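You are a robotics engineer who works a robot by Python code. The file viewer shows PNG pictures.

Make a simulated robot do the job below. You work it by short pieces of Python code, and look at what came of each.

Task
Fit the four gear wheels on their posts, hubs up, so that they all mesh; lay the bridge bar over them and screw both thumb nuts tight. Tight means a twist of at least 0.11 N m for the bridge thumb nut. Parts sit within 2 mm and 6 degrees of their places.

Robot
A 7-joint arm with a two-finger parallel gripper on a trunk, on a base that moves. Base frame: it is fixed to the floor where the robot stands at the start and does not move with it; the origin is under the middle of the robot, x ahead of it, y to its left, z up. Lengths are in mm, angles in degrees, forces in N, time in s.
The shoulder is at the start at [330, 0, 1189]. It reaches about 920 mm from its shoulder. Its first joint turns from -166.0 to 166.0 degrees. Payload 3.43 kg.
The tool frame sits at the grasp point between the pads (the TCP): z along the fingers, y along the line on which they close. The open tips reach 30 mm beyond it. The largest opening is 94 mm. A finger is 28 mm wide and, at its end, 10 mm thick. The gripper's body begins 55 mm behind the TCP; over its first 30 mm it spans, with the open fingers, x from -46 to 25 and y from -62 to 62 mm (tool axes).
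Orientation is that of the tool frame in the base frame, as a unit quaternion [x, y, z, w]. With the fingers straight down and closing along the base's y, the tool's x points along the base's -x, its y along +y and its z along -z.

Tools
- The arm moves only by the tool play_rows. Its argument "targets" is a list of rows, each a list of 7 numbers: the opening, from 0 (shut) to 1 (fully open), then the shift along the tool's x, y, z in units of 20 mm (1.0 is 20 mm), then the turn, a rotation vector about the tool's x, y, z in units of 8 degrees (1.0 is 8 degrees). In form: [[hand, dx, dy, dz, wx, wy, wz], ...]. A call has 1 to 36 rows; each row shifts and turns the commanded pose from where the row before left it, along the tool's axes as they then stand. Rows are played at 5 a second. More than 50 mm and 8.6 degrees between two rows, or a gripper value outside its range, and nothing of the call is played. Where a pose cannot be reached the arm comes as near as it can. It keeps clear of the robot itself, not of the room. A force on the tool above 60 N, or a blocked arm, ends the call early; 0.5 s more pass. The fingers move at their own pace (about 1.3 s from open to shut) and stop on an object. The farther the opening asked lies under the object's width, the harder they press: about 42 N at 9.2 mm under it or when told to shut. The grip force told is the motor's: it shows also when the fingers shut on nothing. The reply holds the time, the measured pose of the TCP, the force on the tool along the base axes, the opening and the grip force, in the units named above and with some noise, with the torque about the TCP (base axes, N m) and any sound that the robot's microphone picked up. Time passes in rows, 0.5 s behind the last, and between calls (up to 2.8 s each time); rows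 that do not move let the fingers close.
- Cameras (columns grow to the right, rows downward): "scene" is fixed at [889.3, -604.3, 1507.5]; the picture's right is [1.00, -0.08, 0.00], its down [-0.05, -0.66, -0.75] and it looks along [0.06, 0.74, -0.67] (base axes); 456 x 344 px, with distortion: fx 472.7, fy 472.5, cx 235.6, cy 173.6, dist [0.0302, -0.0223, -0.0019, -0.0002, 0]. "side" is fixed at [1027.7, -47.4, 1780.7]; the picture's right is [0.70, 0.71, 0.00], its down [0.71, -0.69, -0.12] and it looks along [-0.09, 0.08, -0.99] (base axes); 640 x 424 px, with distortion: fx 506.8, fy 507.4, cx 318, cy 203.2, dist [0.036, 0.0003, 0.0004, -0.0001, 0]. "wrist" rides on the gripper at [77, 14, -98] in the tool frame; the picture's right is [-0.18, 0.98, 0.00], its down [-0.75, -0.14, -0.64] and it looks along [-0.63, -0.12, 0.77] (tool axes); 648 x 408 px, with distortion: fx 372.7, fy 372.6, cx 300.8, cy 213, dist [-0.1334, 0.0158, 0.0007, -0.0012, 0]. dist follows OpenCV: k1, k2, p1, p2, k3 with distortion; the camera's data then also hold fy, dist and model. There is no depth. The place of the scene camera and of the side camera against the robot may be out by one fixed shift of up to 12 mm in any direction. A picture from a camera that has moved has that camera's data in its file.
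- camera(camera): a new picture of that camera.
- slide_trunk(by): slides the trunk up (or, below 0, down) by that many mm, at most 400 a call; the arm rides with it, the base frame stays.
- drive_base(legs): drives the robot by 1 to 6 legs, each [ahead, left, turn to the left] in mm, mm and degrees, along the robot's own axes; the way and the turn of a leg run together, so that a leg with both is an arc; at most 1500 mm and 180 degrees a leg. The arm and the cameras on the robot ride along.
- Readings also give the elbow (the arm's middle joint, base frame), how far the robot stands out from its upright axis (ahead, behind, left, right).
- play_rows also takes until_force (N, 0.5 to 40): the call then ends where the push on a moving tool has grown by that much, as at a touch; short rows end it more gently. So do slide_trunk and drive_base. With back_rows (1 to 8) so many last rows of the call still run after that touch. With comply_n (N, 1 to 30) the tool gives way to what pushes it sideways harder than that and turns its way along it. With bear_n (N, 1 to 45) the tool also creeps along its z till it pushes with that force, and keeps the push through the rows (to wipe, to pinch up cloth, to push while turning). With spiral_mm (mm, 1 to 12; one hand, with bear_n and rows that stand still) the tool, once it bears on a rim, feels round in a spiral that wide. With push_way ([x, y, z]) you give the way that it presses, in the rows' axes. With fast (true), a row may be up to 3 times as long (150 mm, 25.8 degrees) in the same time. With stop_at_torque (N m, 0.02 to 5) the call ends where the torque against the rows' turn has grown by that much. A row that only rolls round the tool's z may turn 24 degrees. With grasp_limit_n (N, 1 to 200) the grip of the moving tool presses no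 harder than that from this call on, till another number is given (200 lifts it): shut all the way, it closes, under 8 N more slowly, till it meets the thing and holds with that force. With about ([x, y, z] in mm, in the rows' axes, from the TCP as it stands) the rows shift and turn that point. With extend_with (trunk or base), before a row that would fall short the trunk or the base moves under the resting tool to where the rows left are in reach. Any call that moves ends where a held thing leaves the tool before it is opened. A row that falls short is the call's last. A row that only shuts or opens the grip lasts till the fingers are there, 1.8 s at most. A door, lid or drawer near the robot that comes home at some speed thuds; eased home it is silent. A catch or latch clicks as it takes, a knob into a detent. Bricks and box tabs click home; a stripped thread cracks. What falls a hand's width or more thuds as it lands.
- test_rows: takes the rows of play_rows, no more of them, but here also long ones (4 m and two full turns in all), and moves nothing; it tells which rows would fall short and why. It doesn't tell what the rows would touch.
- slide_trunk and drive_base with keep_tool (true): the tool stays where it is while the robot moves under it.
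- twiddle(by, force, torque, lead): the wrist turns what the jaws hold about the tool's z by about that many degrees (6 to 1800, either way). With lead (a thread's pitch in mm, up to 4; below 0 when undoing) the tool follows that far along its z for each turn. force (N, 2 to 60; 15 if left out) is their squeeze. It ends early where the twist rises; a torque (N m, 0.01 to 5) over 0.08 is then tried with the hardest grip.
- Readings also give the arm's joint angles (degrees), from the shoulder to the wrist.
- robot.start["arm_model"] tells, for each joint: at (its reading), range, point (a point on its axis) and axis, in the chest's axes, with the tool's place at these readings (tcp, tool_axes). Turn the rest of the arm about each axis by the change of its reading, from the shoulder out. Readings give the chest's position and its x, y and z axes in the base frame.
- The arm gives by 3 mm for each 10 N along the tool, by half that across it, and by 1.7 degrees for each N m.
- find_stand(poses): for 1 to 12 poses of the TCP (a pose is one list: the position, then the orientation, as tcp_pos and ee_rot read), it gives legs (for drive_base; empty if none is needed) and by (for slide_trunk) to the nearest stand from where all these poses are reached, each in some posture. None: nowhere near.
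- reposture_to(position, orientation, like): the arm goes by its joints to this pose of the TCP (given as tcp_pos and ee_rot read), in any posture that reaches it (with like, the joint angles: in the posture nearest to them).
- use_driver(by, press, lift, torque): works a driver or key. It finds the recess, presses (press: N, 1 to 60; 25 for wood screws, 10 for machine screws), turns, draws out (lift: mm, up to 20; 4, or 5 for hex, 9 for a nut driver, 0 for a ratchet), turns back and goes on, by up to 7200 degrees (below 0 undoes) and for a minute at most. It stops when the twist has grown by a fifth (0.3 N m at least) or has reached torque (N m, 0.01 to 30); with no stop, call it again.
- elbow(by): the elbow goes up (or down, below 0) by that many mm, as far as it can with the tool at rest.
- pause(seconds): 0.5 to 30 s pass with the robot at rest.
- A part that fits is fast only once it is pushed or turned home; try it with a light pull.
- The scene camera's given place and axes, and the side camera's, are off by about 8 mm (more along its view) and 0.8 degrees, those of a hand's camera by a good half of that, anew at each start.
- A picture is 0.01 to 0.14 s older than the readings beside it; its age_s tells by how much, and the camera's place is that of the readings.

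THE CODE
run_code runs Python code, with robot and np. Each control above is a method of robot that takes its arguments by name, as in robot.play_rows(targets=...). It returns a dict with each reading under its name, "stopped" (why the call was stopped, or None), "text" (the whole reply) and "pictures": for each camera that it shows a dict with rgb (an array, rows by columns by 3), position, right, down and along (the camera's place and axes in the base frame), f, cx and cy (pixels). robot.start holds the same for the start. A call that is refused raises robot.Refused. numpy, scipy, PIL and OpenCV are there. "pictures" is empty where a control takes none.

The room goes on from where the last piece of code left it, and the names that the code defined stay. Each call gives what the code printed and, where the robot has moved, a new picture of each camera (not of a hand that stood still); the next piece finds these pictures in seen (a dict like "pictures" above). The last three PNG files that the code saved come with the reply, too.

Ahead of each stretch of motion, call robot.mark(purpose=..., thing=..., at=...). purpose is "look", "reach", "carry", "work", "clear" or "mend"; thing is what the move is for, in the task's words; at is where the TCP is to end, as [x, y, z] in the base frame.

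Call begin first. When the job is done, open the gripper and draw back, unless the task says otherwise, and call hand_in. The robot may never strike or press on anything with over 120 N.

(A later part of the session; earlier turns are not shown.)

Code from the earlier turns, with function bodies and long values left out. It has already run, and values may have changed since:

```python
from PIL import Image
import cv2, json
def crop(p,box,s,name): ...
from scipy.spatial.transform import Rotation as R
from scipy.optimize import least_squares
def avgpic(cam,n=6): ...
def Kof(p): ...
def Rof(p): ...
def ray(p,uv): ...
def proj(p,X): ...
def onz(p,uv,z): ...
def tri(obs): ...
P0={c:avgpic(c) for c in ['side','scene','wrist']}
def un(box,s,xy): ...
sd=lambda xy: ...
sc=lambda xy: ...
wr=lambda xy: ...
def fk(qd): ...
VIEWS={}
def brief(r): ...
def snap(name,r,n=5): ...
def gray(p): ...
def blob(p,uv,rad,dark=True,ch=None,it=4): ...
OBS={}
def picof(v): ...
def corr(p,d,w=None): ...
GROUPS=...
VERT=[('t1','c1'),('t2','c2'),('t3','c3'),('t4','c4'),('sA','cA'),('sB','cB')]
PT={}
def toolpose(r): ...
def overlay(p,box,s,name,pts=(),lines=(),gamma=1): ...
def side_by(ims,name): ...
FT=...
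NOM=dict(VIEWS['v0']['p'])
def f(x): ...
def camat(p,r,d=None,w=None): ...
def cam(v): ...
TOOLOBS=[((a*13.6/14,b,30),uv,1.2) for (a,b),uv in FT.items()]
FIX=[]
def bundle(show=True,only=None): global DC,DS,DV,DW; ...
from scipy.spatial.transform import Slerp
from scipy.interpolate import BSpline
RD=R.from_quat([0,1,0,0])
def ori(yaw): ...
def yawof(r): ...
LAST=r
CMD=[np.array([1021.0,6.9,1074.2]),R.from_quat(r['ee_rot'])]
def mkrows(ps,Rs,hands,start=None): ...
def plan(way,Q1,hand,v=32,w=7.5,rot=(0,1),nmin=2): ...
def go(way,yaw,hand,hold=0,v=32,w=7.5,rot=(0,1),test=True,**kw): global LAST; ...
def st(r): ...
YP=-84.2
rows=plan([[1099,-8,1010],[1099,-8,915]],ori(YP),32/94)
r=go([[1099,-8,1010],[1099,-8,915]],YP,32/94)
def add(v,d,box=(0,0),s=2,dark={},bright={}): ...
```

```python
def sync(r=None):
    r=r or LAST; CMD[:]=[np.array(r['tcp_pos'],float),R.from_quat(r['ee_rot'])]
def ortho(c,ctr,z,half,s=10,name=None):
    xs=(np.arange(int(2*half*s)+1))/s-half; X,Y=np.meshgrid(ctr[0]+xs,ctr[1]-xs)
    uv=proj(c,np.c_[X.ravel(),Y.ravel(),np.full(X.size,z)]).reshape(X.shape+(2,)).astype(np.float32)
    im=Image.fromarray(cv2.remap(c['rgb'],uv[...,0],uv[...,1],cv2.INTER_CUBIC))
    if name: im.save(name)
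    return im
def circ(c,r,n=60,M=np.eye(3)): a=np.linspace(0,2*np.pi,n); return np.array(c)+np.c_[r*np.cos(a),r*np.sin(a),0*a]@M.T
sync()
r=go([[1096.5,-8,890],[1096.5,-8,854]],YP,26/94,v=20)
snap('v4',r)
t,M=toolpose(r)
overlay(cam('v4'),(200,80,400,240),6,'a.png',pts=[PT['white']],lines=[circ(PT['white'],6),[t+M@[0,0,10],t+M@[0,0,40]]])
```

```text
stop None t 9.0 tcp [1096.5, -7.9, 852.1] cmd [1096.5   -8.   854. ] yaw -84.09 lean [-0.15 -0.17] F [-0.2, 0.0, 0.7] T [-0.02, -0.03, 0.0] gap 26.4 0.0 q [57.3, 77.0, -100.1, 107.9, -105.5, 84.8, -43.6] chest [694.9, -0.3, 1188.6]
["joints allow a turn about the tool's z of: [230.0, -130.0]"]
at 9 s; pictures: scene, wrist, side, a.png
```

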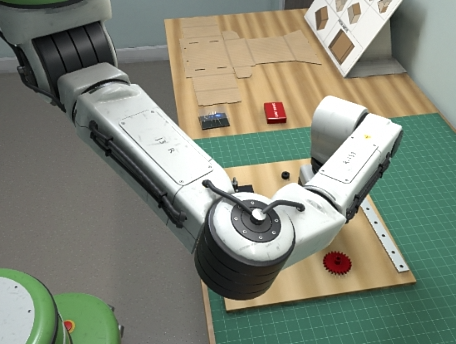

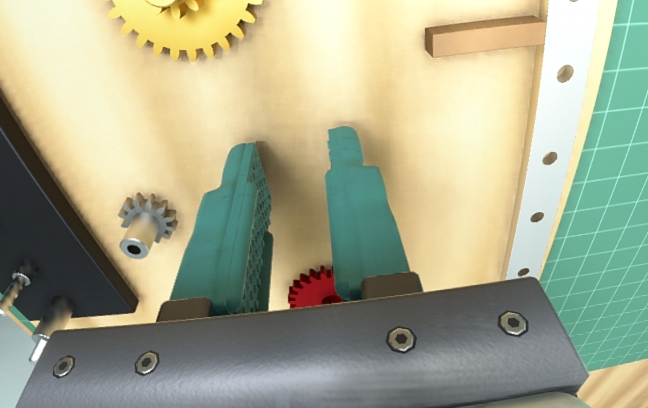

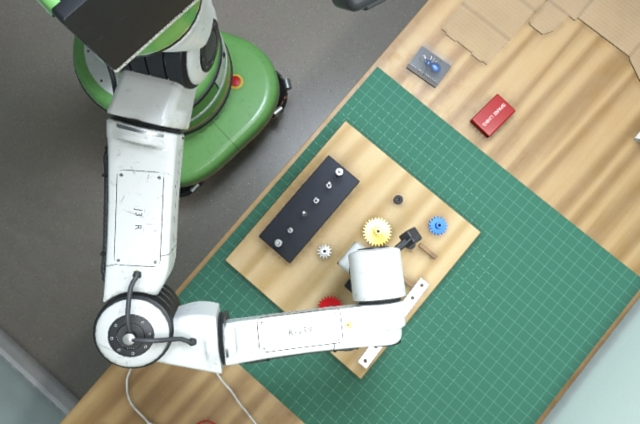

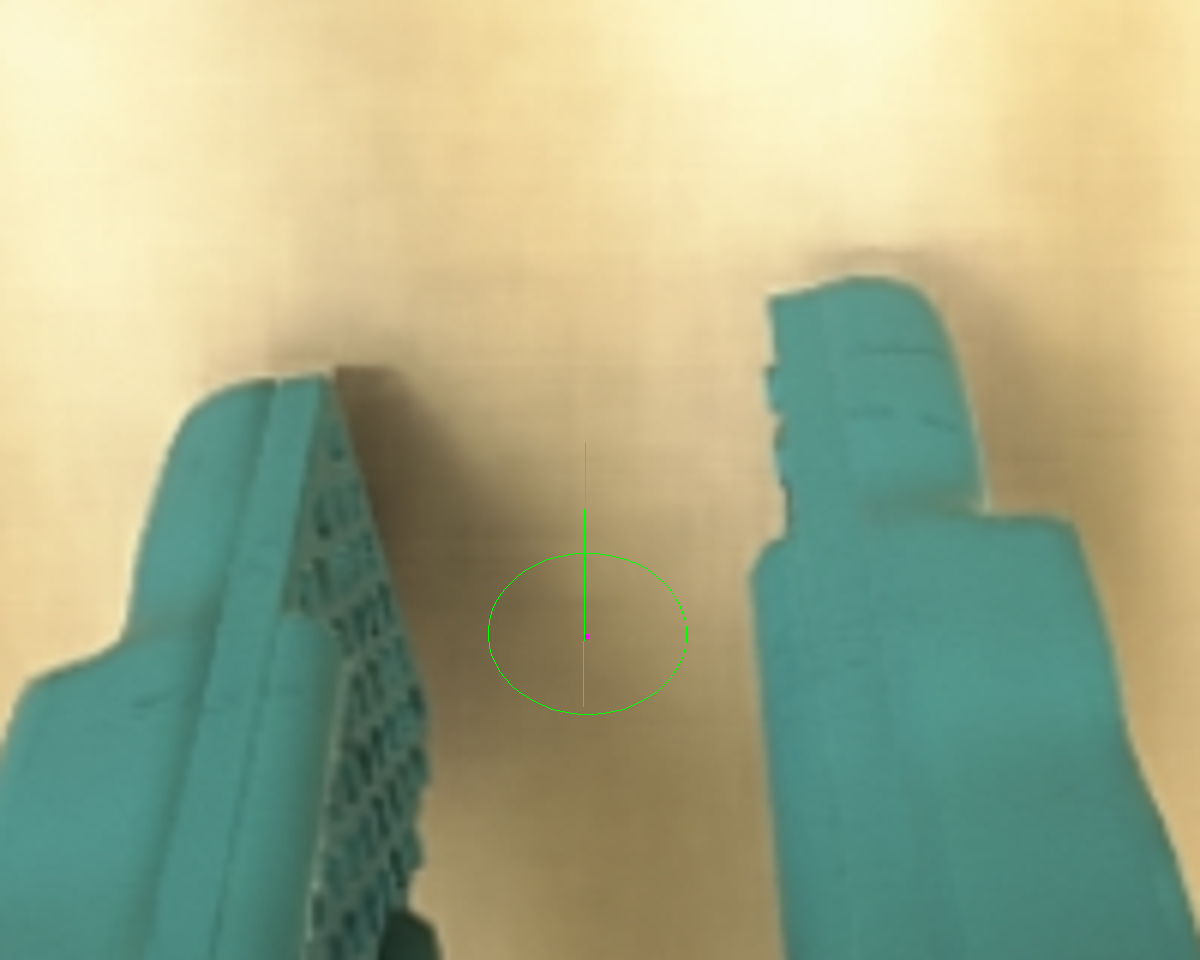

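```python
print(r['text'])
add('v4',{'h2':(565,73),'h3':(549.5,158),'h4':(537,217),'h5':(523,272),'p3':(135,312.5),'white2':(134,249.5)},s=1,dark={'h2':13,'h3':11,'h4':9,'h5':7,'white2':9.5})
sp=avgpic('side'); OBS[('side','white2')]=blob(sp,(324.7,251.3),2.8)
bundle(only=['white2','h2','b1','p3','t1'])
side_by([overlay(corr(P0['side'],DS),(220,110,490,390),2,None),overlay(corr(sp,DS),(220,110,490,390),2,None)],'a.png')
overlay(cam('v4'),(0,160,200,380),5,'b.png',pts=list(PT.values()))
```

```text
time_s: 9.0
tcp_pos: [1096.5, -7.9, 852.1]
ee_rot: [0.67, 0.743, -0.002, 0.0]
force: [-0.2, 0.0, 0.7]
wrist_torque: [-0.02, -0.03, 0.0]
finger_gap: 26.4
gripper_force: 0.0
joint angles: [57.3, 77.0, -100.1, 107.9, -105.5, 84.8, -43.6]
elbow: [921.5, -285.5, 1101.2]
joints allow a turn about the tool's z of: [230.0, -130.0]
trunk travel left (down, up): [-384.0, 226.0]
robot x, y, heading: [363.1, -1.0, -0.3]
stands out: [832.0, 450.0, 290.0, 357.0]
chest position: [694.9, -0.3, 1188.6]
chest axes: [[1.0, -0.0015, -0.0002], [0.0015, 1.0, 0.0], [0.0002, 0.0, 1.0]]
h2 [564.78  73.35] shift [-0.22  0.35] pred err [-1.11 -2.29]
h3 [549.65 158.1 ] shift [0.15 0.1 ] pred err [-0.61 -2.66]
h4 [536.71 216.75] shift [-0.29 -0.25] pred err [-0.7  -2.69]
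h5 [523.39 274.03] shift [0.39 2.03] pred err [ 0.04 -0.08]
p3 [135.  312.5] shift [0. 0.] pred err [ 2.02 -1.8 ]
side rms 0.14 [] 
scene rms 0.19 [] 
v0 rms 0.3 [('b4', array([-0.2,  1. ]))] [ 0.11  0.02  0.33 -0.04 -0.15  0.03]
v1 rms 0.19 [('t3', array([-0.7, -0.1]))] [-0.05 -0.03 -0.21 -0.    0.    0.03]
v2 rms 0.13 [] [-0.28  0.12  0.01  0.04  0.05 -0.  ]
v3 rms 0.24 [('c3', array([ 0.9, -0.1]))] [ 0.3  -0.03 -0.89  0.04 -0.02  0.  ]
v4 rms 0.53 [('h5', array([-0.1, -1.7]))] [-0.07 -0.07  0.45  0.01  0.01 -0.07]
tool [-0.2  -0.23  0.15  1.38 -1.28  0.61 -1.32 -0.71]
DW [ 1.19 -2.61  3.18  0.51 -0.03  0.04] [0.32 0.32 0.63 0.06 0.06 0.08] [ 76.93  15.47 -93.69]
[  1.87   5.62 -13.06  -0.45  -0.67  -0.56] [  7.79   8.97 -18.7   -0.31  -0.82   0.05]
b1 [865.76 171.2  809.34] [0.65 0.72 0.72]
h2 [1199.9    22.2   815.42] [0.43 0.41 0.73]
p3 [ 992.83 -100.08  821.45] [0.26 0.3  0.65]
t1 [937.08  56.43 853.44] [0.36 0.34 0.63]
white2 [1021.66  -37.25  833.53] [0.41 0.49 0.75]
at 9 s; pictures: a.png, b.png
```

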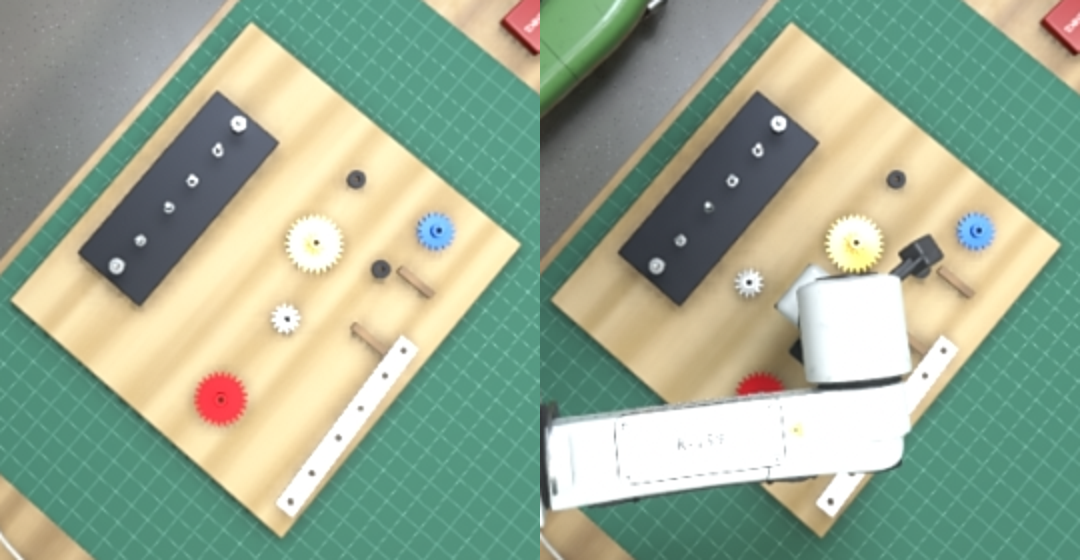

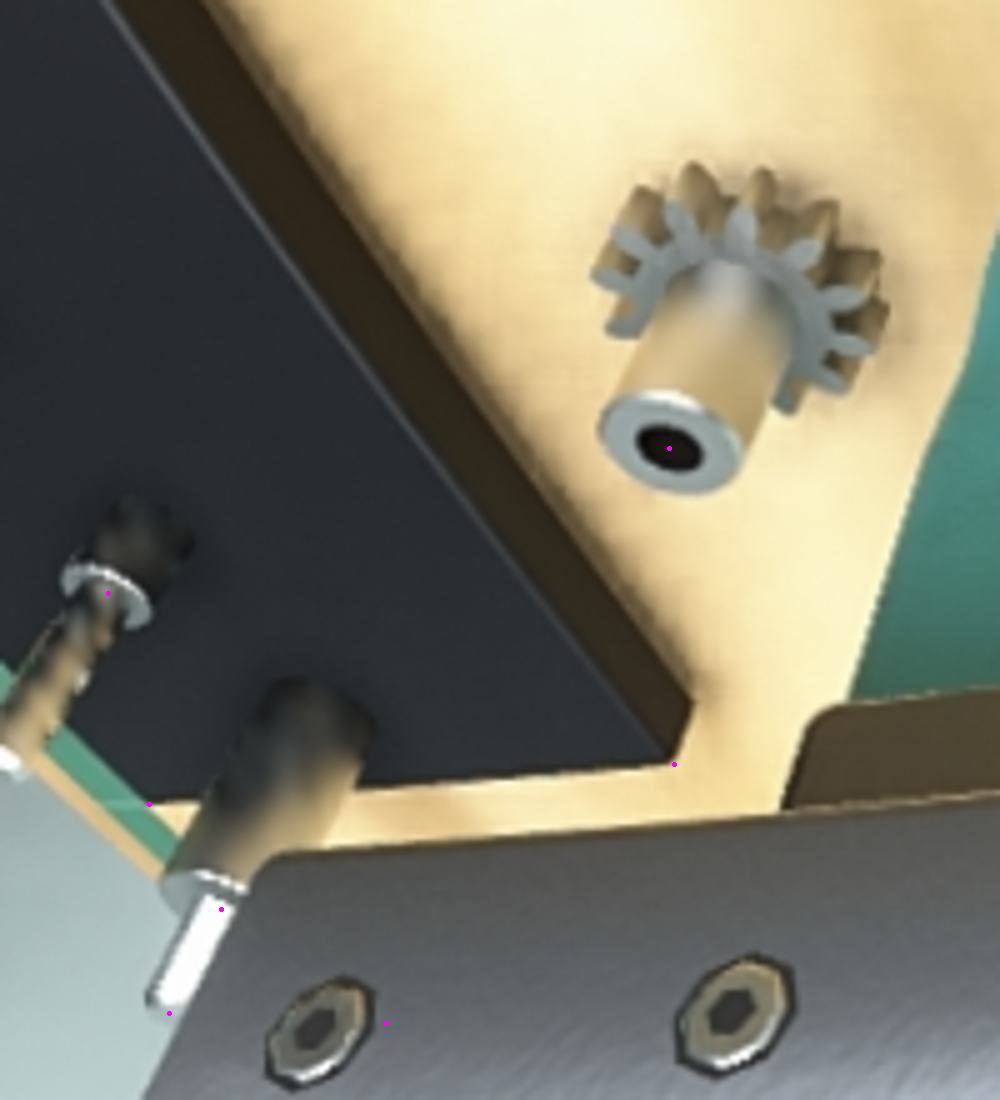

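```python
import inspect
for k in [('v3','c3'),('v3','c4')]: OBS.pop(k)
OBS[('v4','h5')]=(523.3,272.0)
SIGP,SIGR=.6,.09
def bundle(show=True,only=None,quiet=False):
    global DW,DS,DC,DV
    names=sorted({k for v,k in OBS}); vs=[v for v in VIEWS if any(vv==v for vv,k in OBS)]
    X0=[]
    for k in names:
        o=[(cam(v),uv) for (v,kk),uv in OBS.items() if kk==k]
        X0.append(PT[k] if k in PT else tri(o)[0] if len(o)>1 else onz(*o[0],835))
    nv=len(vs); KS={v:[k for (vv,k) in OBS if vv==v] for v in vs+['side','scene']}
    def f(x,rep=False):
        X=dict(zip(names,x[18+6*nv:].reshape(-1,3))); res=[]
        cams={'side':corr(P0['side'],x[6:12]),'scene':corr(P0['scene'],x[12:18])}
        for i,v in enumerate(vs):
            w=x[18+6*i:24+6*i]; cams[v]=camat(VIEWS[v]['p'],VIEWS[v]['r'],x[:6],w); res+=list(w[:3]/SIGP)+list(w[3:]/SIGR)
        for v,c in cams.items():
            ks=KS[v]
            e=proj(c,[X[k] for k in ks])-np.array([OBS[(v,k)] for k in ks]); res+=list(e.ravel()/.25)
            if rep and (not quiet or v in vs[-2:]): print(v,'rms',np.sqrt((e**2).mean()).round(2),[(k,a.round(1)) for k,a in zip(ks,e) if np.abs(a).max()>.7], x[18+6*vs.index(v):24+6*vs.index(v)] if v in vs else '')
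        c=corr(NOM,x[:6]); e=proj(c,[a for a,b,s in TOOLOBS])-np.array([b for a,b,s in TOOLOBS])
        res+=list((e/np.array([[s] for a,b,s in TOOLOBS])).ravel())
        if rep and not quiet: print('tool',e.ravel())
        res+=list(x[:3]/3.5)+list(x[3:6]/.4)+list(x[6:9]/10)+list(x[9:12]/.6)+list(x[12:15]/10)+list(x[15:18]/.6)
        for g in GROUPS:
            z=np.array([X[k][2] for k in g if k in X]); res+=list((z-z.mean())/.1)
        for a,b in VERT:
            if a in X and b in X: res+=list((X[a]-X[b])[:2]/.05)
        for fn in FIX: res+=list(np.ravel(fn(X,c)))
        return np.array(res)
    x0=np.r_[DW,DS,DC,np.ravel([DV.get(v,np.zeros(6)) for v in vs]),np.ravel(X0)]
    s=least_squares(f,x0,loss='soft_l1',f_scale=2,max_nfev=15)
    x=s.x; sig=np.sqrt(np.diag(np.linalg.pinv(s.jac.T@s.jac)))
    DW,DS,DC=x[:6],x[6:12],x[12:18]; DV.update({v:x[18+6*i:24+6*i] for i,v in enumerate(vs)})
    PT.update(dict(zip(names,x[18+6*nv:].reshape(-1,3))))
    if show:
        f(x,True); print('DW',DW,sig[:6],corr(NOM,DW)['position'])
        for k,sg in zip(names,sig[18+6*nv:].reshape(-1,3)):
            if only is None or k in only: print(k,PT[k],sg)
GROUPS.append(['white','white2','yel'])
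CMD[0]=np.array([1096.6,-8,853.0])
robot.mark(purpose='mend',thing='white gear wheel',at=[1021.7,-37.3,852])
r=go([[1096.5,-8,885],[1021.7,-37.3,893],[1021.7,-37.3,872],[1021.7,-37.3,852]],YP,26/94,v=18)
snap('v5',r)
t,M=toolpose(r)
overlay(cam('v5'),(200,80,400,240),6,'a.png',pts=[PT['white2']],lines=[circ(PT['white2'],6),[t+M@[0,0,10],t+M@[0,0,40]]])
```

```text
stop None t 11.4 tcp [1022.5, -38.7, 852.0] cmd [1021.7  -37.3  852. ] yaw -84.16 lean [-0.15 -0.17] F [0.3, -0.1, 0.7] T [-0.01, 0.0, -0.02] gap 26.4 0.1 q [68.5, 77.6, -104.4, 121.5, -108.2, 84.7, -40.6] chest [694.2, 0.4, 1189.5]
["joints allow a turn about the tool's z of: [230.0, -140.0]"]
at 11 s; pictures: scene, wrist, side, a.png
```

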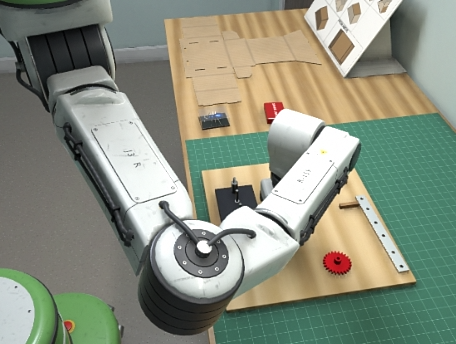

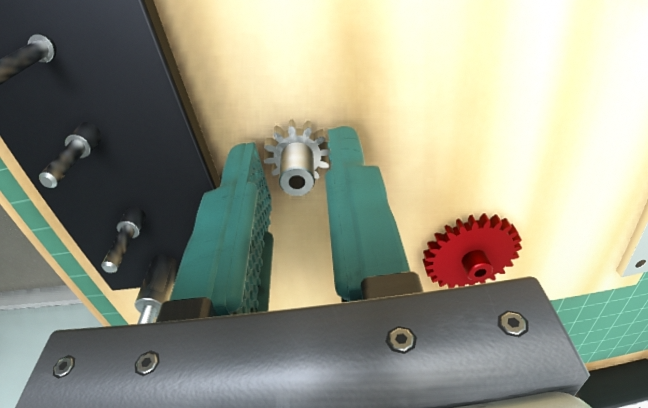

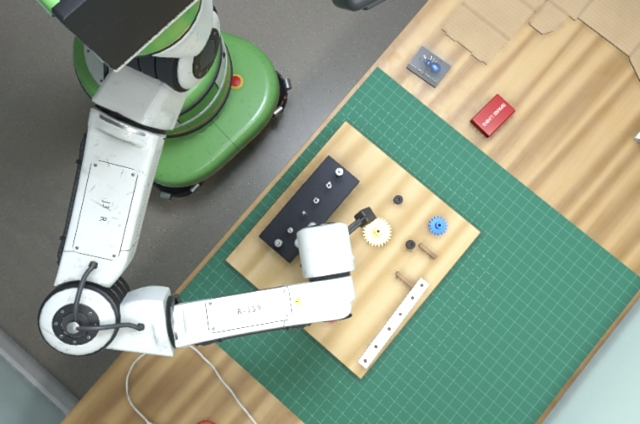

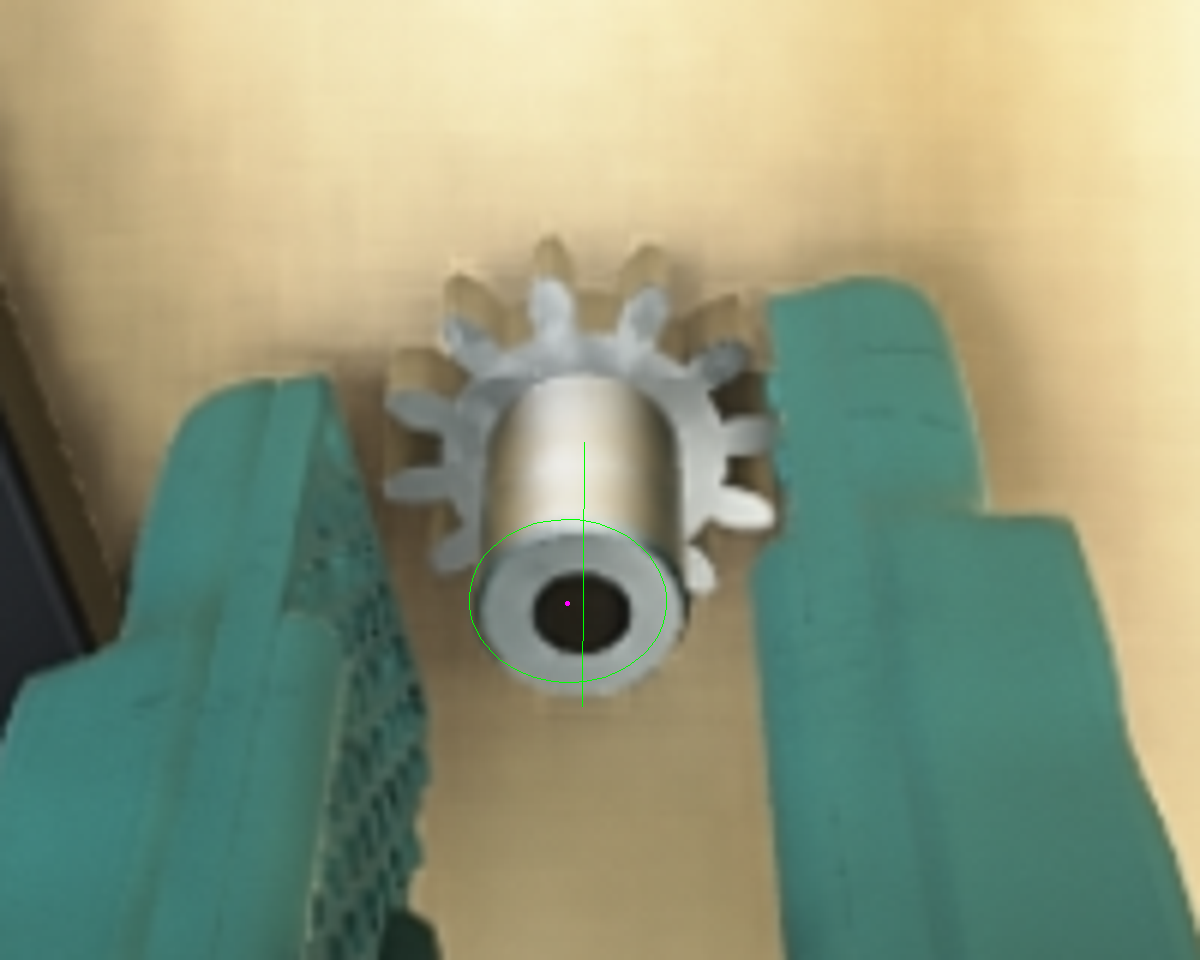

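```python
add('v5',{'white2':(296.5,182),'red':(480,271.5),'h6':(641,264),'t3':(47.5,180),'t4':(108.5,267),'p4':(110,289.5)},s=1,dark={'white2':12,'red':7.5})
VIEWS['v5']['cmd']=CMD[0].copy()
SIGP=.7
bundle(only=['white2','b1','p3','t1','t2','t3','t4','red','yel'],quiet=True)
side_by([overlay(cam('v5'),(20,110,170,330),5,None,pts=list(PT.values())),overlay(cam('v5'),(440,240,520,300),6,None,pts=list(PT.values()))],'a.png')
robot.mark(purpose='reach',thing='white gear wheel',at=[1021.7,-37.3,852])
r=robot.play_rows(targets=[[0,0,0,0,0,0,0]]*2,grasp_limit_n=25); LAST=r; st(r)
snap('g1',r); overlay(cam('g1'),(220,100,380,220),6,'b.png')
```

```text
white2 [296.4  181.72] shift [-0.1  -0.28] pred err [2.16 1.6 ]
red [479.97 272.55] shift [-0.03  1.05] pred err [1.24 0.9 ]
h6 [641. 264.] shift [0. 0.] pred err [1.41 1.49]
t3 [ 47.5 180. ] shift [0. 0.] pred err [1.82 0.64]
t4 [108.5 267. ] shift [0. 0.] pred err [1.41 1.24]
p4 [110.  289.5] shift [0. 0.] pred err [-1.22  0.92]
v4 rms 0.13 [] [-0.08 -0.09  0.95  0.03 -0.   -0.08]
v5 rms 0.28 [('p4', array([0.9, 0. ]))] [-0.49  0.11 -0.51  0.02  0.    0.1 ]
DW [ 0.92 -2.57  3.72  0.52 -0.02  0.04] [0.35 0.34 0.65 0.07 0.09 0.1 ] [ 76.61  15.13 -93.3 ]
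b1 [866.08 170.88 809.41] [0.79 0.82 0.85]
p3 [ 992.84 -100.06  821.63] [0.42 0.46 0.78]
red [1107.99 -105.11  825.34] [0.49 0.57 0.82]
t1 [937.33  56.2  853.36] [0.49 0.45 0.74]
t2 [941.1   18.47 853.37] [0.46 0.43 0.74]
t3 [944.95 -16.05 853.37] [0.42 0.42 0.74]
t4 [948.83 -56.58 853.33] [0.41 0.43 0.74]
white2 [1021.69  -37.26  834.  ] [0.42 0.47 0.78]
yel [1064.94   61.41  833.99] [0.52 0.49 0.78]
stop None t 13.9 tcp [1021.8, -38.0, 852.2] cmd [1021.7  -37.3  852. ] yaw -84.16 lean [-0.15 -0.17] F [0.0, -0.1, 1.3] T [0.02, -0.04, -0.01] gap 11.9 24.7 q [68.4, 77.6, -104.4, 121.6, -108.1, 84.7, -40.4] chest [694.2, 0.4, 1189.5]
['mean force: [-0.02, 0.09, 0.48]', "joints allow a turn about the tool's z of: [230.0, -140.0]"]
at 14 s; pictures: scene, wrist, side, a.png, b.png
```

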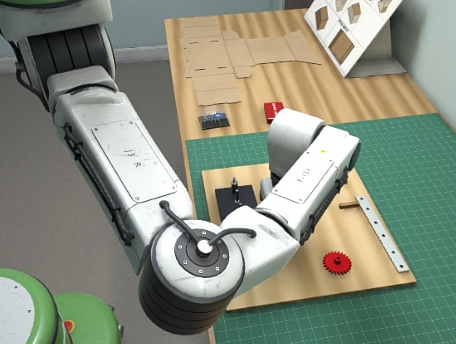

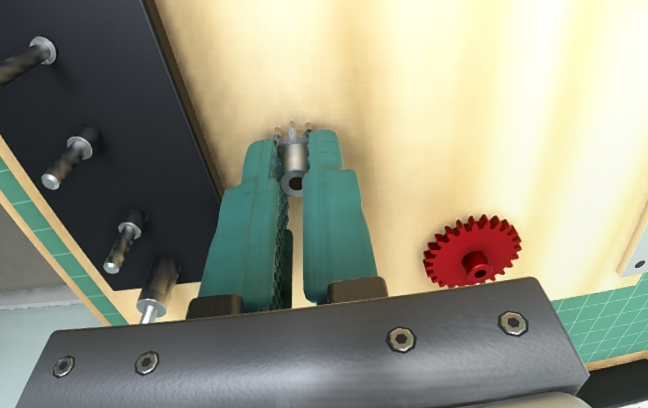

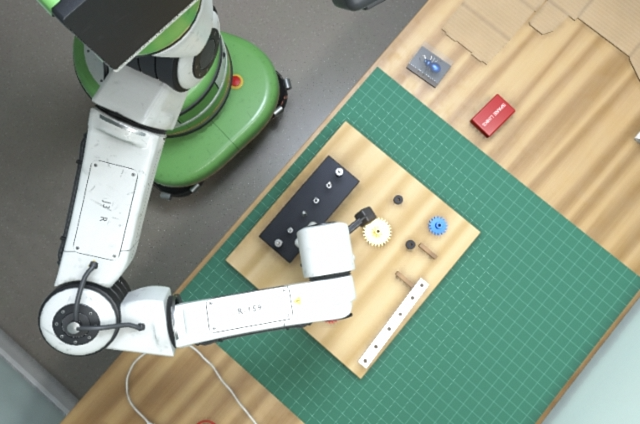

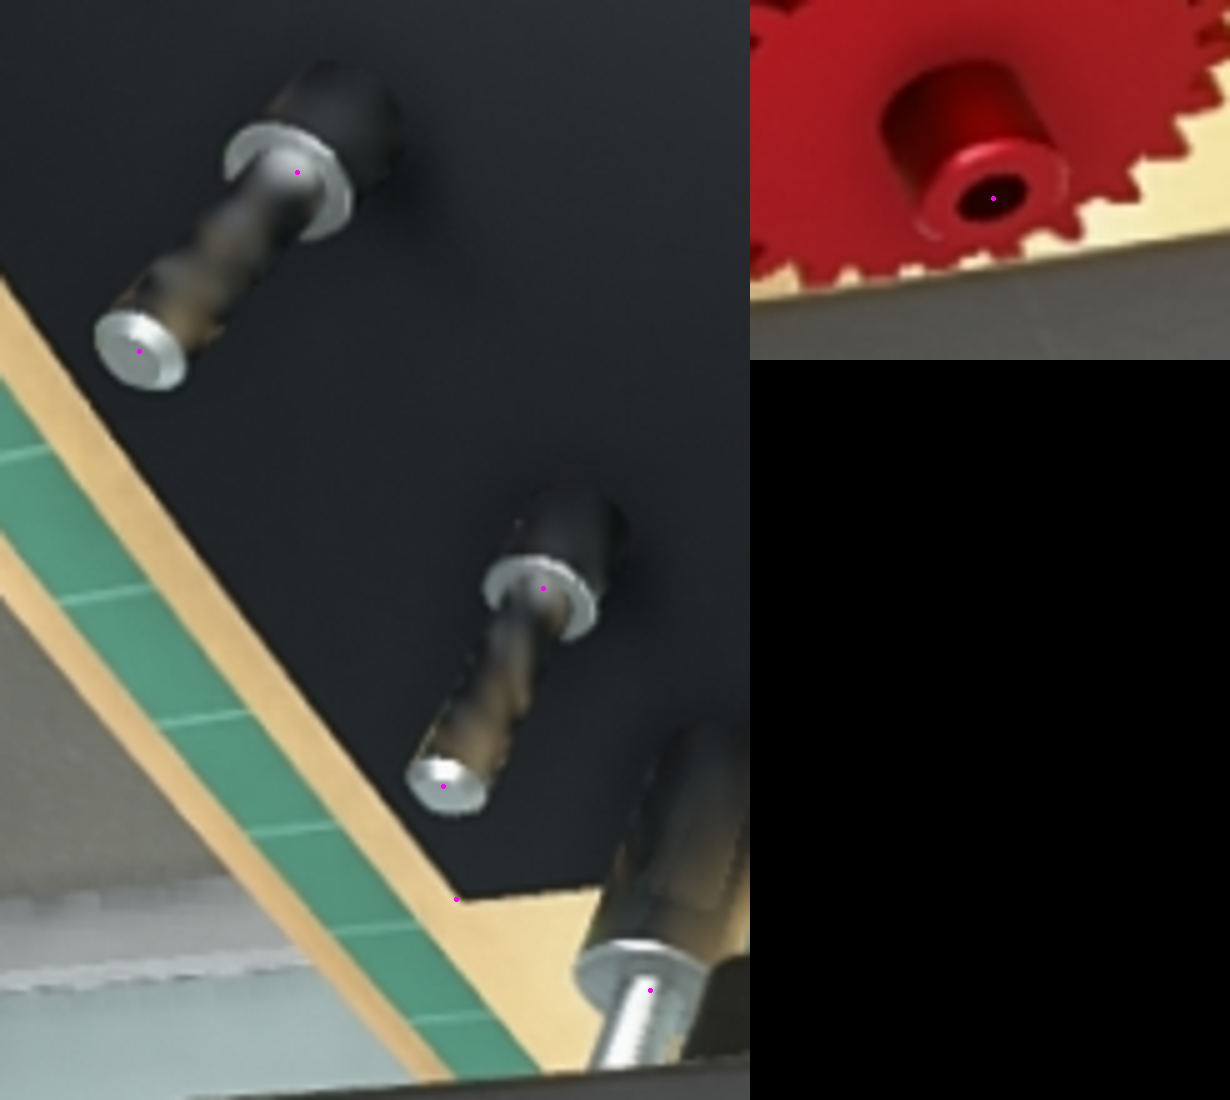

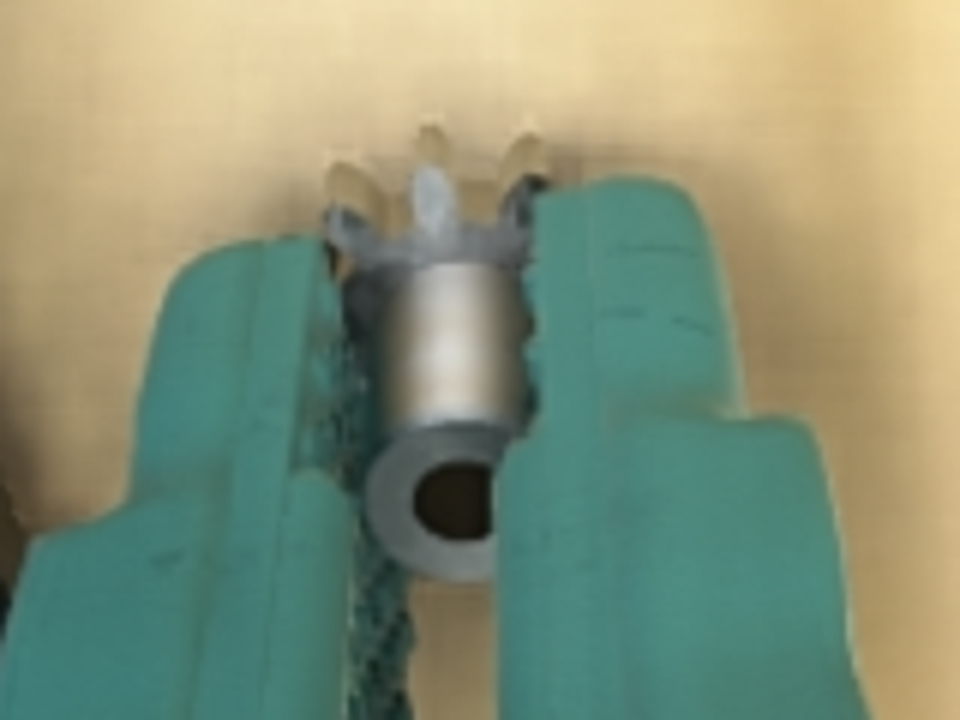

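```python
robot.mark(purpose='carry',thing='white gear wheel',at=[937.3,56.2,866])
way=[[1021.7,-37.3,915],[960,32,945],[937.3,56.2,935]]
print(robot.test_rows(targets=plan(way,ori(YP),0,v=25))['text'])
r=go(way,YP,0,v=25)
snap('v6',r); VIEWS['v6']['cmd']=CMD[0].copy()
overlay(cam('v6'),(180,0,420,220),5,'a.png',pts=list(PT.values()))
```

```text
every row is in reach
stop None t 16.4 tcp [938.9, 55.6, 934.7] cmd [937.3  56.2 935. ] yaw -84.16 lean [-0.15 -0.17] F [0.3, -0.2, -0.3] T [0.03, 0.01, -0.01] gap 11.9 24.7 q [53.7, 80.2, -95.2, 139.3, -100.3, 94.2, -10.3] chest [694.2, 0.4, 1189.9]
["joints allow a turn about the tool's z of: [180.0, -160.0]"]
at 16 s; pictures: scene, wrist, side, a.png
```

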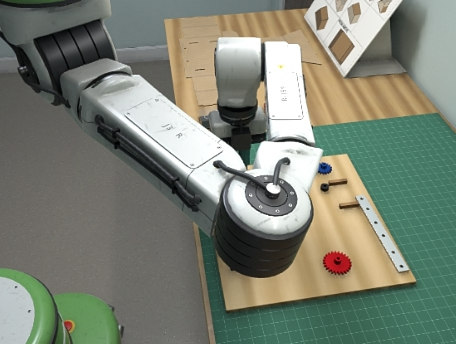

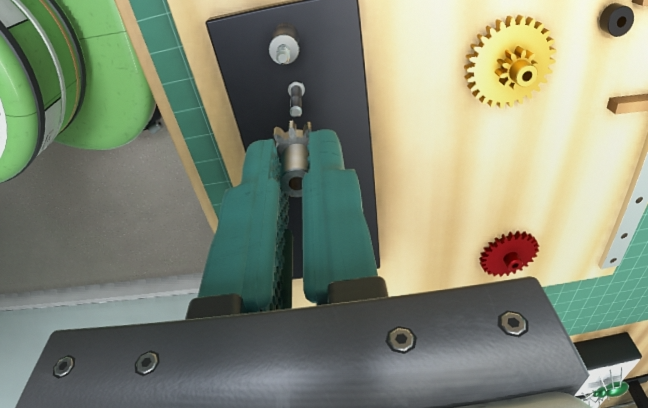

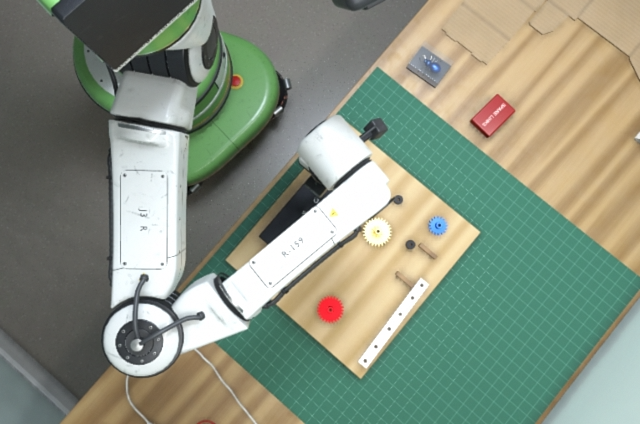

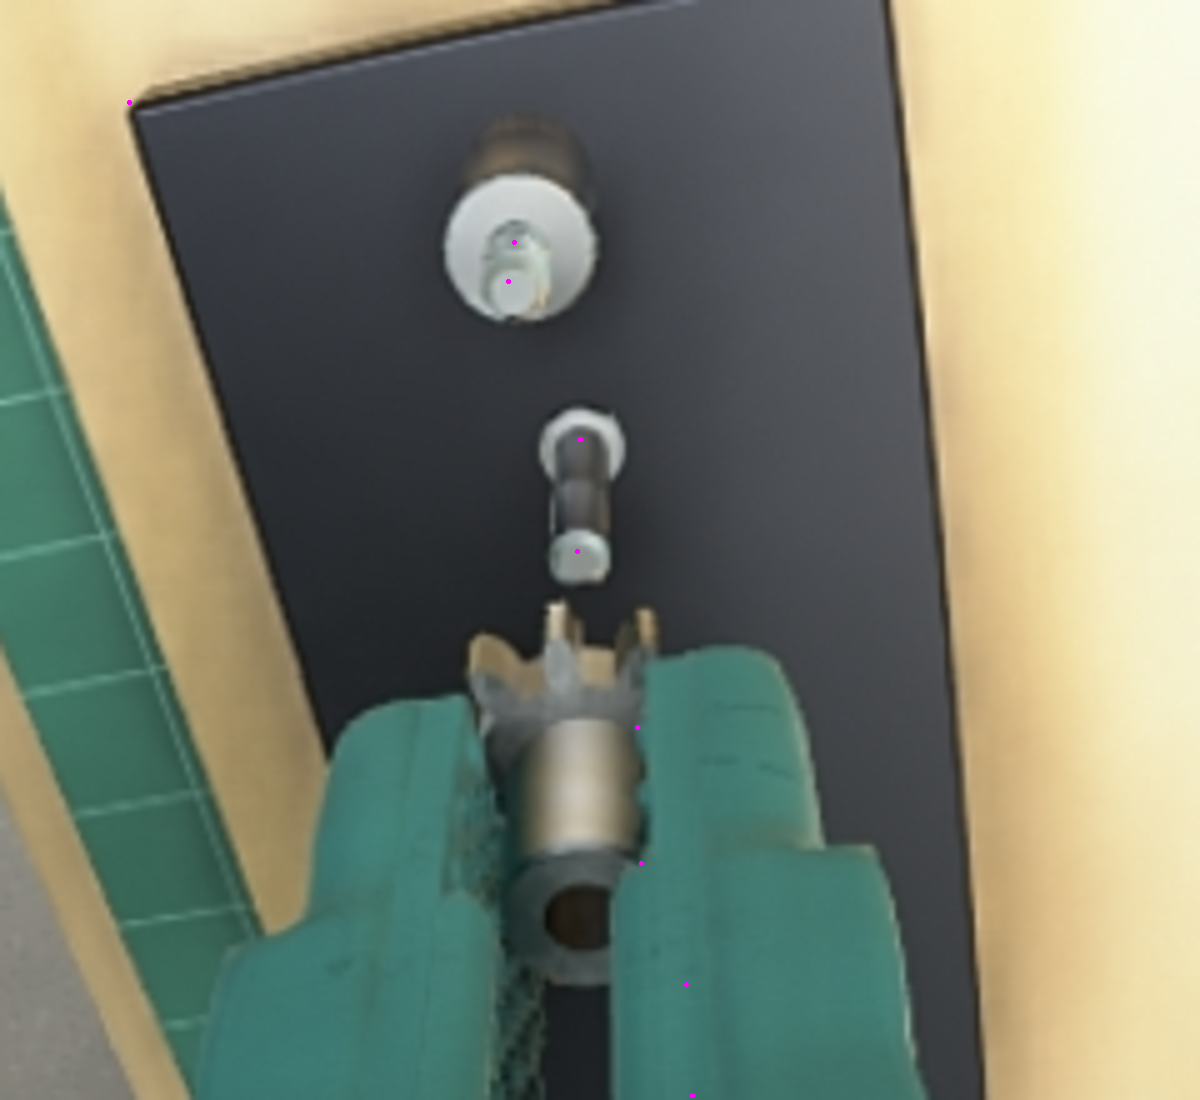

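```python
from scipy.ndimage import gaussian_filter1d
def samp(c,X):
    sh=X.shape[:-1]; uv=proj(c,X.reshape(-1,3)).reshape(sh+(2,)).astype(np.float32)
    return cv2.remap(c['rgb'].astype(np.float32),uv[...,0],uv[...,1],cv2.INTER_CUBIC)
def fitcirc(c,ctr,r0,win=.9,arc=(0,360),fixr=False,sign=0,it=3):
    ctr=np.array(ctr,float); a=np.radians(np.linspace(arc[0],arc[1],60,endpoint=False)); U=np.c_[np.cos(a),np.sin(a),0*a]; r=r0
    for i in range(it):
        rs=r+np.linspace(-win,win,61); I=samp(c,ctr+U[:,None]*rs[None,:,None])
        G=gaussian_filter1d(I,3,axis=1,order=1,mode='nearest'); G=np.linalg.norm(G,axis=2) if sign==0 else sign*G.sum(2)
        W=np.clip(G-.6*G.max(1,keepdims=True),0,None)+1e-9; re=(W*rs).sum(1)/W.sum(1); E=ctr[:2]+U[:,:2]*re[:,None]
        s=least_squares(lambda x:np.hypot(*(E-x[:2]).T)-(r0 if fixr else x[2]),[*ctr[:2],r],loss='cauchy',f_scale=.1)
        ctr[:2]=s.x[:2]; r=r0 if fixr else s.x[2]
    return ctr,round(r,2),round(np.median(np.abs(s.fun)),3)
def tcam(p):
    q=corr(NOM,DW); q['rgb']=p['rgb']; return q
def tpose(v):
    t,M=toolpose(VIEWS[v]['r']); w=DV.get(v,np.zeros(6)); return t+w[:3],R.from_rotvec(np.radians(w[3:])).as_matrix()@M
def addc(v,k,r0,uv=None,**kw):
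    c=cam(v); X=PT[k] if uv is None else onz(c,uv,PT[k][2]); X,rr,e=fitcirc(c,X,r0,**kw); OBS[(v,k)]=tuple(proj(c,X)[0]); print(v,k,X-PT[k],'r',rr,'e',e)
B=((180,0),5)
addc('v6','cA',7.5,un(*B,(521,247)),sign=-1); addc('v6','c1',5,un(*B,(582,449)),sign=-1,arc=(-45,235)); addc('v6','t1',2.9,un(*B,(580,556)),sign=-1)
addc('v6','yel',3,(526.5,76),sign=1); addc('v6','red',3,(516,267),sign=1); addc('v6','n2',3,(622,22),sign=1)
addc('v6','h4',3.2,(639.5,200),sign=1); addc('v6','h5',3.2,(624.5,236),sign=1); addc('v6','h6',3.2,(612.5,261),sign=1)
add('v6',{'p1':(131,113)},*B)
addc('v5','c3',5,(77.5,146),sign=-1,arc=(-70,200)); addc('v5','c4',5,(128,229),sign=-1,arc=(-60,200)); addc('v5','c2',5,(40,48),sign=-1,arc=(-100,170))
addc('v5','t3',2.9,sign=-1);addc('v5','t4',2.9,sign=-1);addc('v5','white2',3,sign=1);addc('v5','red',3,sign=1); OBS[('v5','p4')]=(111.8,289.6)
addc('v3','t3',2.9,sign=-1);addc('v3','t4',2.9,sign=-1)
for k in['c1','c2','c3','c4']: addc('v1',k,5,sign=-1,arc=(50,310),win=1.6)
bundle(only=['white2','b1','p3','t1','t2','t3','t4','red','yel','c1','c3','cA','sA'],quiet=True)
t,M=tpose('v5'); print('in hand before',M.T@(PT['white2']-t)); zt=(M.T@(PT['white2']-t))[2]
tc=tcam(VIEWS['v6']['p']); H=fitcirc(tc,[0,0,zt],2.95,sign=1,arc=(150,390)); print(H,fitcirc(tc,[0,0,zt],2.95,sign=1,arc=(150,390),fixr=True))
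t,M=tpose('v6'); print('tool',t,'post in tool',M.T@(PT['t1']-t))
```

```text
v6 cA [ 0.39 -0.74  0.  ] r 6.96 e 0.064
v6 c1 [ 0.02 -1.25  0.  ] r 4.81 e 0.063
v6 t1 [ 0.1 -0.7  0. ] r 3.06 e 0.042
v6 yel [ 0.27 -0.57  0.  ] r 2.92 e 0.03
v6 red [ 1.4  -1.66  0.  ] r 2.83 e 0.078
v6 n2 [ 1.35 -0.76  0.  ] r 3.17 e 0.031
v6 h4 [ 0.58 -0.53  0.  ] r 3.22 e 0.066
v6 h5 [ 0.44 -0.32  0.  ] r 3.2 e 0.072
v6 h6 [ 0.53 -0.61  0.  ] r 3.18 e 0.102
p1 [205.8  22.2] shift [0. 0.] pred err [0.27 2.14]
v5 c3 [-1.11 -0.61  0.  ] r 4.79 e 0.038
v5 c4 [-0.79 -1.13  0.  ] r 4.84 e 0.068
v5 c2 [-0.79 -1.18  0.  ] r 4.81 e 0.036
v5 t3 [0.04 0.05 0.  ] r 3.02 e 0.031
v5 t4 [0.25 0.11 0.  ] r 3.08 e 0.067
v5 white2 [ 0.04 -0.08  0.  ] r 3.0 e 0.029
v5 red [-0.11  0.06  0.  ] r 3.01 e 0.055
v3 t3 [0.03 0.4  0.  ] r 3.04 e 0.053
v3 t4 [0.3  0.07 0.  ] r 3.07 e 0.146
v1 c1 [0.29 0.08 0.  ] r 4.78 e 0.109
v1 c2 [ 0.55 -0.23  0.  ] r 5.02 e 0.103
v1 c3 [0.13 0.15 0.  ] r 4.93 e 0.113
v1 c4 [ 0.18 -0.3   0.  ] r 4.88 e 0.083
v5 rms 0.13 [] [-0.2   0.32 -0.06  0.02  0.08 -0.01]
v6 rms 0.17 [] [-0.39  0.37 -0.38  0.01 -0.05 -0.01]
DW [ 0.97 -2.64  3.6   0.49 -0.06  0.05] [0.34 0.32 0.63 0.06 0.09 0.1 ] [ 76.73  15.21 -93.35]
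b1 [866.   170.57 809.62] [0.74 0.78 0.79]
c1 [937.11  56.01 824.12] [0.41 0.42 0.74]
c3 [944.68 -15.86 832.13] [0.38 0.4  0.72]
cA [934.05  85.48 848.33] [0.44 0.43 0.73]
p3 [ 992.82 -100.2   821.79] [0.4  0.45 0.73]
red [1108.02 -105.16  825.76] [0.48 0.57 0.76]
sA [934.04  85.47 860.93] [0.45 0.43 0.72]
t1 [937.12  56.01 853.39] [0.41 0.42 0.7 ]
t2 [941.15  18.   853.39] [0.4 0.4 0.7]
t3 [944.7  -15.86 853.4 ] [0.37 0.4  0.69]
t4 [948.72 -56.74 853.36] [0.37 0.41 0.69]
white2 [1021.9   -37.28  834.15] [0.39 0.45 0.73]
yel [1064.77   61.28  834.11] [0.47 0.46 0.73]
in hand before [ 1.17 -0.21 17.79]
(array([ 0.56, -0.27, 17.79]), np.float64(2.99), np.float64(0.028)) (array([ 0.57, -0.31, 17.79]), 2.95, np.float64(0.037))
tool [938.51  55.97 934.32] post in tool [ 0.39 -1.22 80.93]
at 16 s; pictures: none, as the robot has not moved
```

```python
def play(rows,**kw):
    global LAST
    r=robot.play_rows(targets=[list(map(float,x)) for x in rows],**kw); LAST=r
    for x in rows:
        CMD[0]=CMD[0]+CMD[1].apply(np.array(x[1:4],float)*20); CMD[1]=CMD[1]*R.from_rotvec(np.array(x[4:7],float)*8,degrees=True)
    if r['stopped'] or 'bear_n' in kw or 'comply_n' in kw: print('planned',CMD[0]); sync(r)
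    st(r); return r
def row(h,d=(0,0,0),w=(0,0,0)): return [h]+list(np.array(d,float)/20)+list(np.array(w,float)/8)
def syncv(v):
    t,M=tpose(v); CMD[:]=[t,R.from_matrix(M)]
syncv('v6')
rows=[row(0,(-.17/3,-.95/3,5))]*3+[row(0,(0,0,5))]*3+[row(0,(0,0,3))]+[row(0,(0,0,2))]*5+[row(0,(0,0,4))]*5+[row(0,(0,0,2))]*2+[row(0,(0,0,1))]*3
r=play(rows,until_force=4)
snap('v7',r); overlay(cam('v7'),(180,0,420,220),5,'a.png',pts=list(PT.values()))
```

```text
planned [937.46  55.51 864.32]
stop stopped in row 22: the force on the tool changed by as much as was asked; the commanded pose now lies on the row's line, as far along as the tool got t 21.5 tcp [938.6, 56.7, 866.1] cmd [938.6  56.7 866.1] yaw -84.09 lean [-0.15 -0.17] F [0.1, -0.4, 1.7] T [0.01, 0.02, 0.0] gap 11.9 25.0 q [55.4, 75.4, -105.9, 136.4, -111.4, 90.2, -13.0] chest [694.2, 0.4, 1189.2]
["joints allow a turn about the tool's z of: [200.0, -180.0]", "stopped in row 22: the force on the tool changed by as much as was asked; the commanded pose now lies on the row's line, as far along as the tool got"]
at 22 s; pictures: scene, wrist, side, a.png
```

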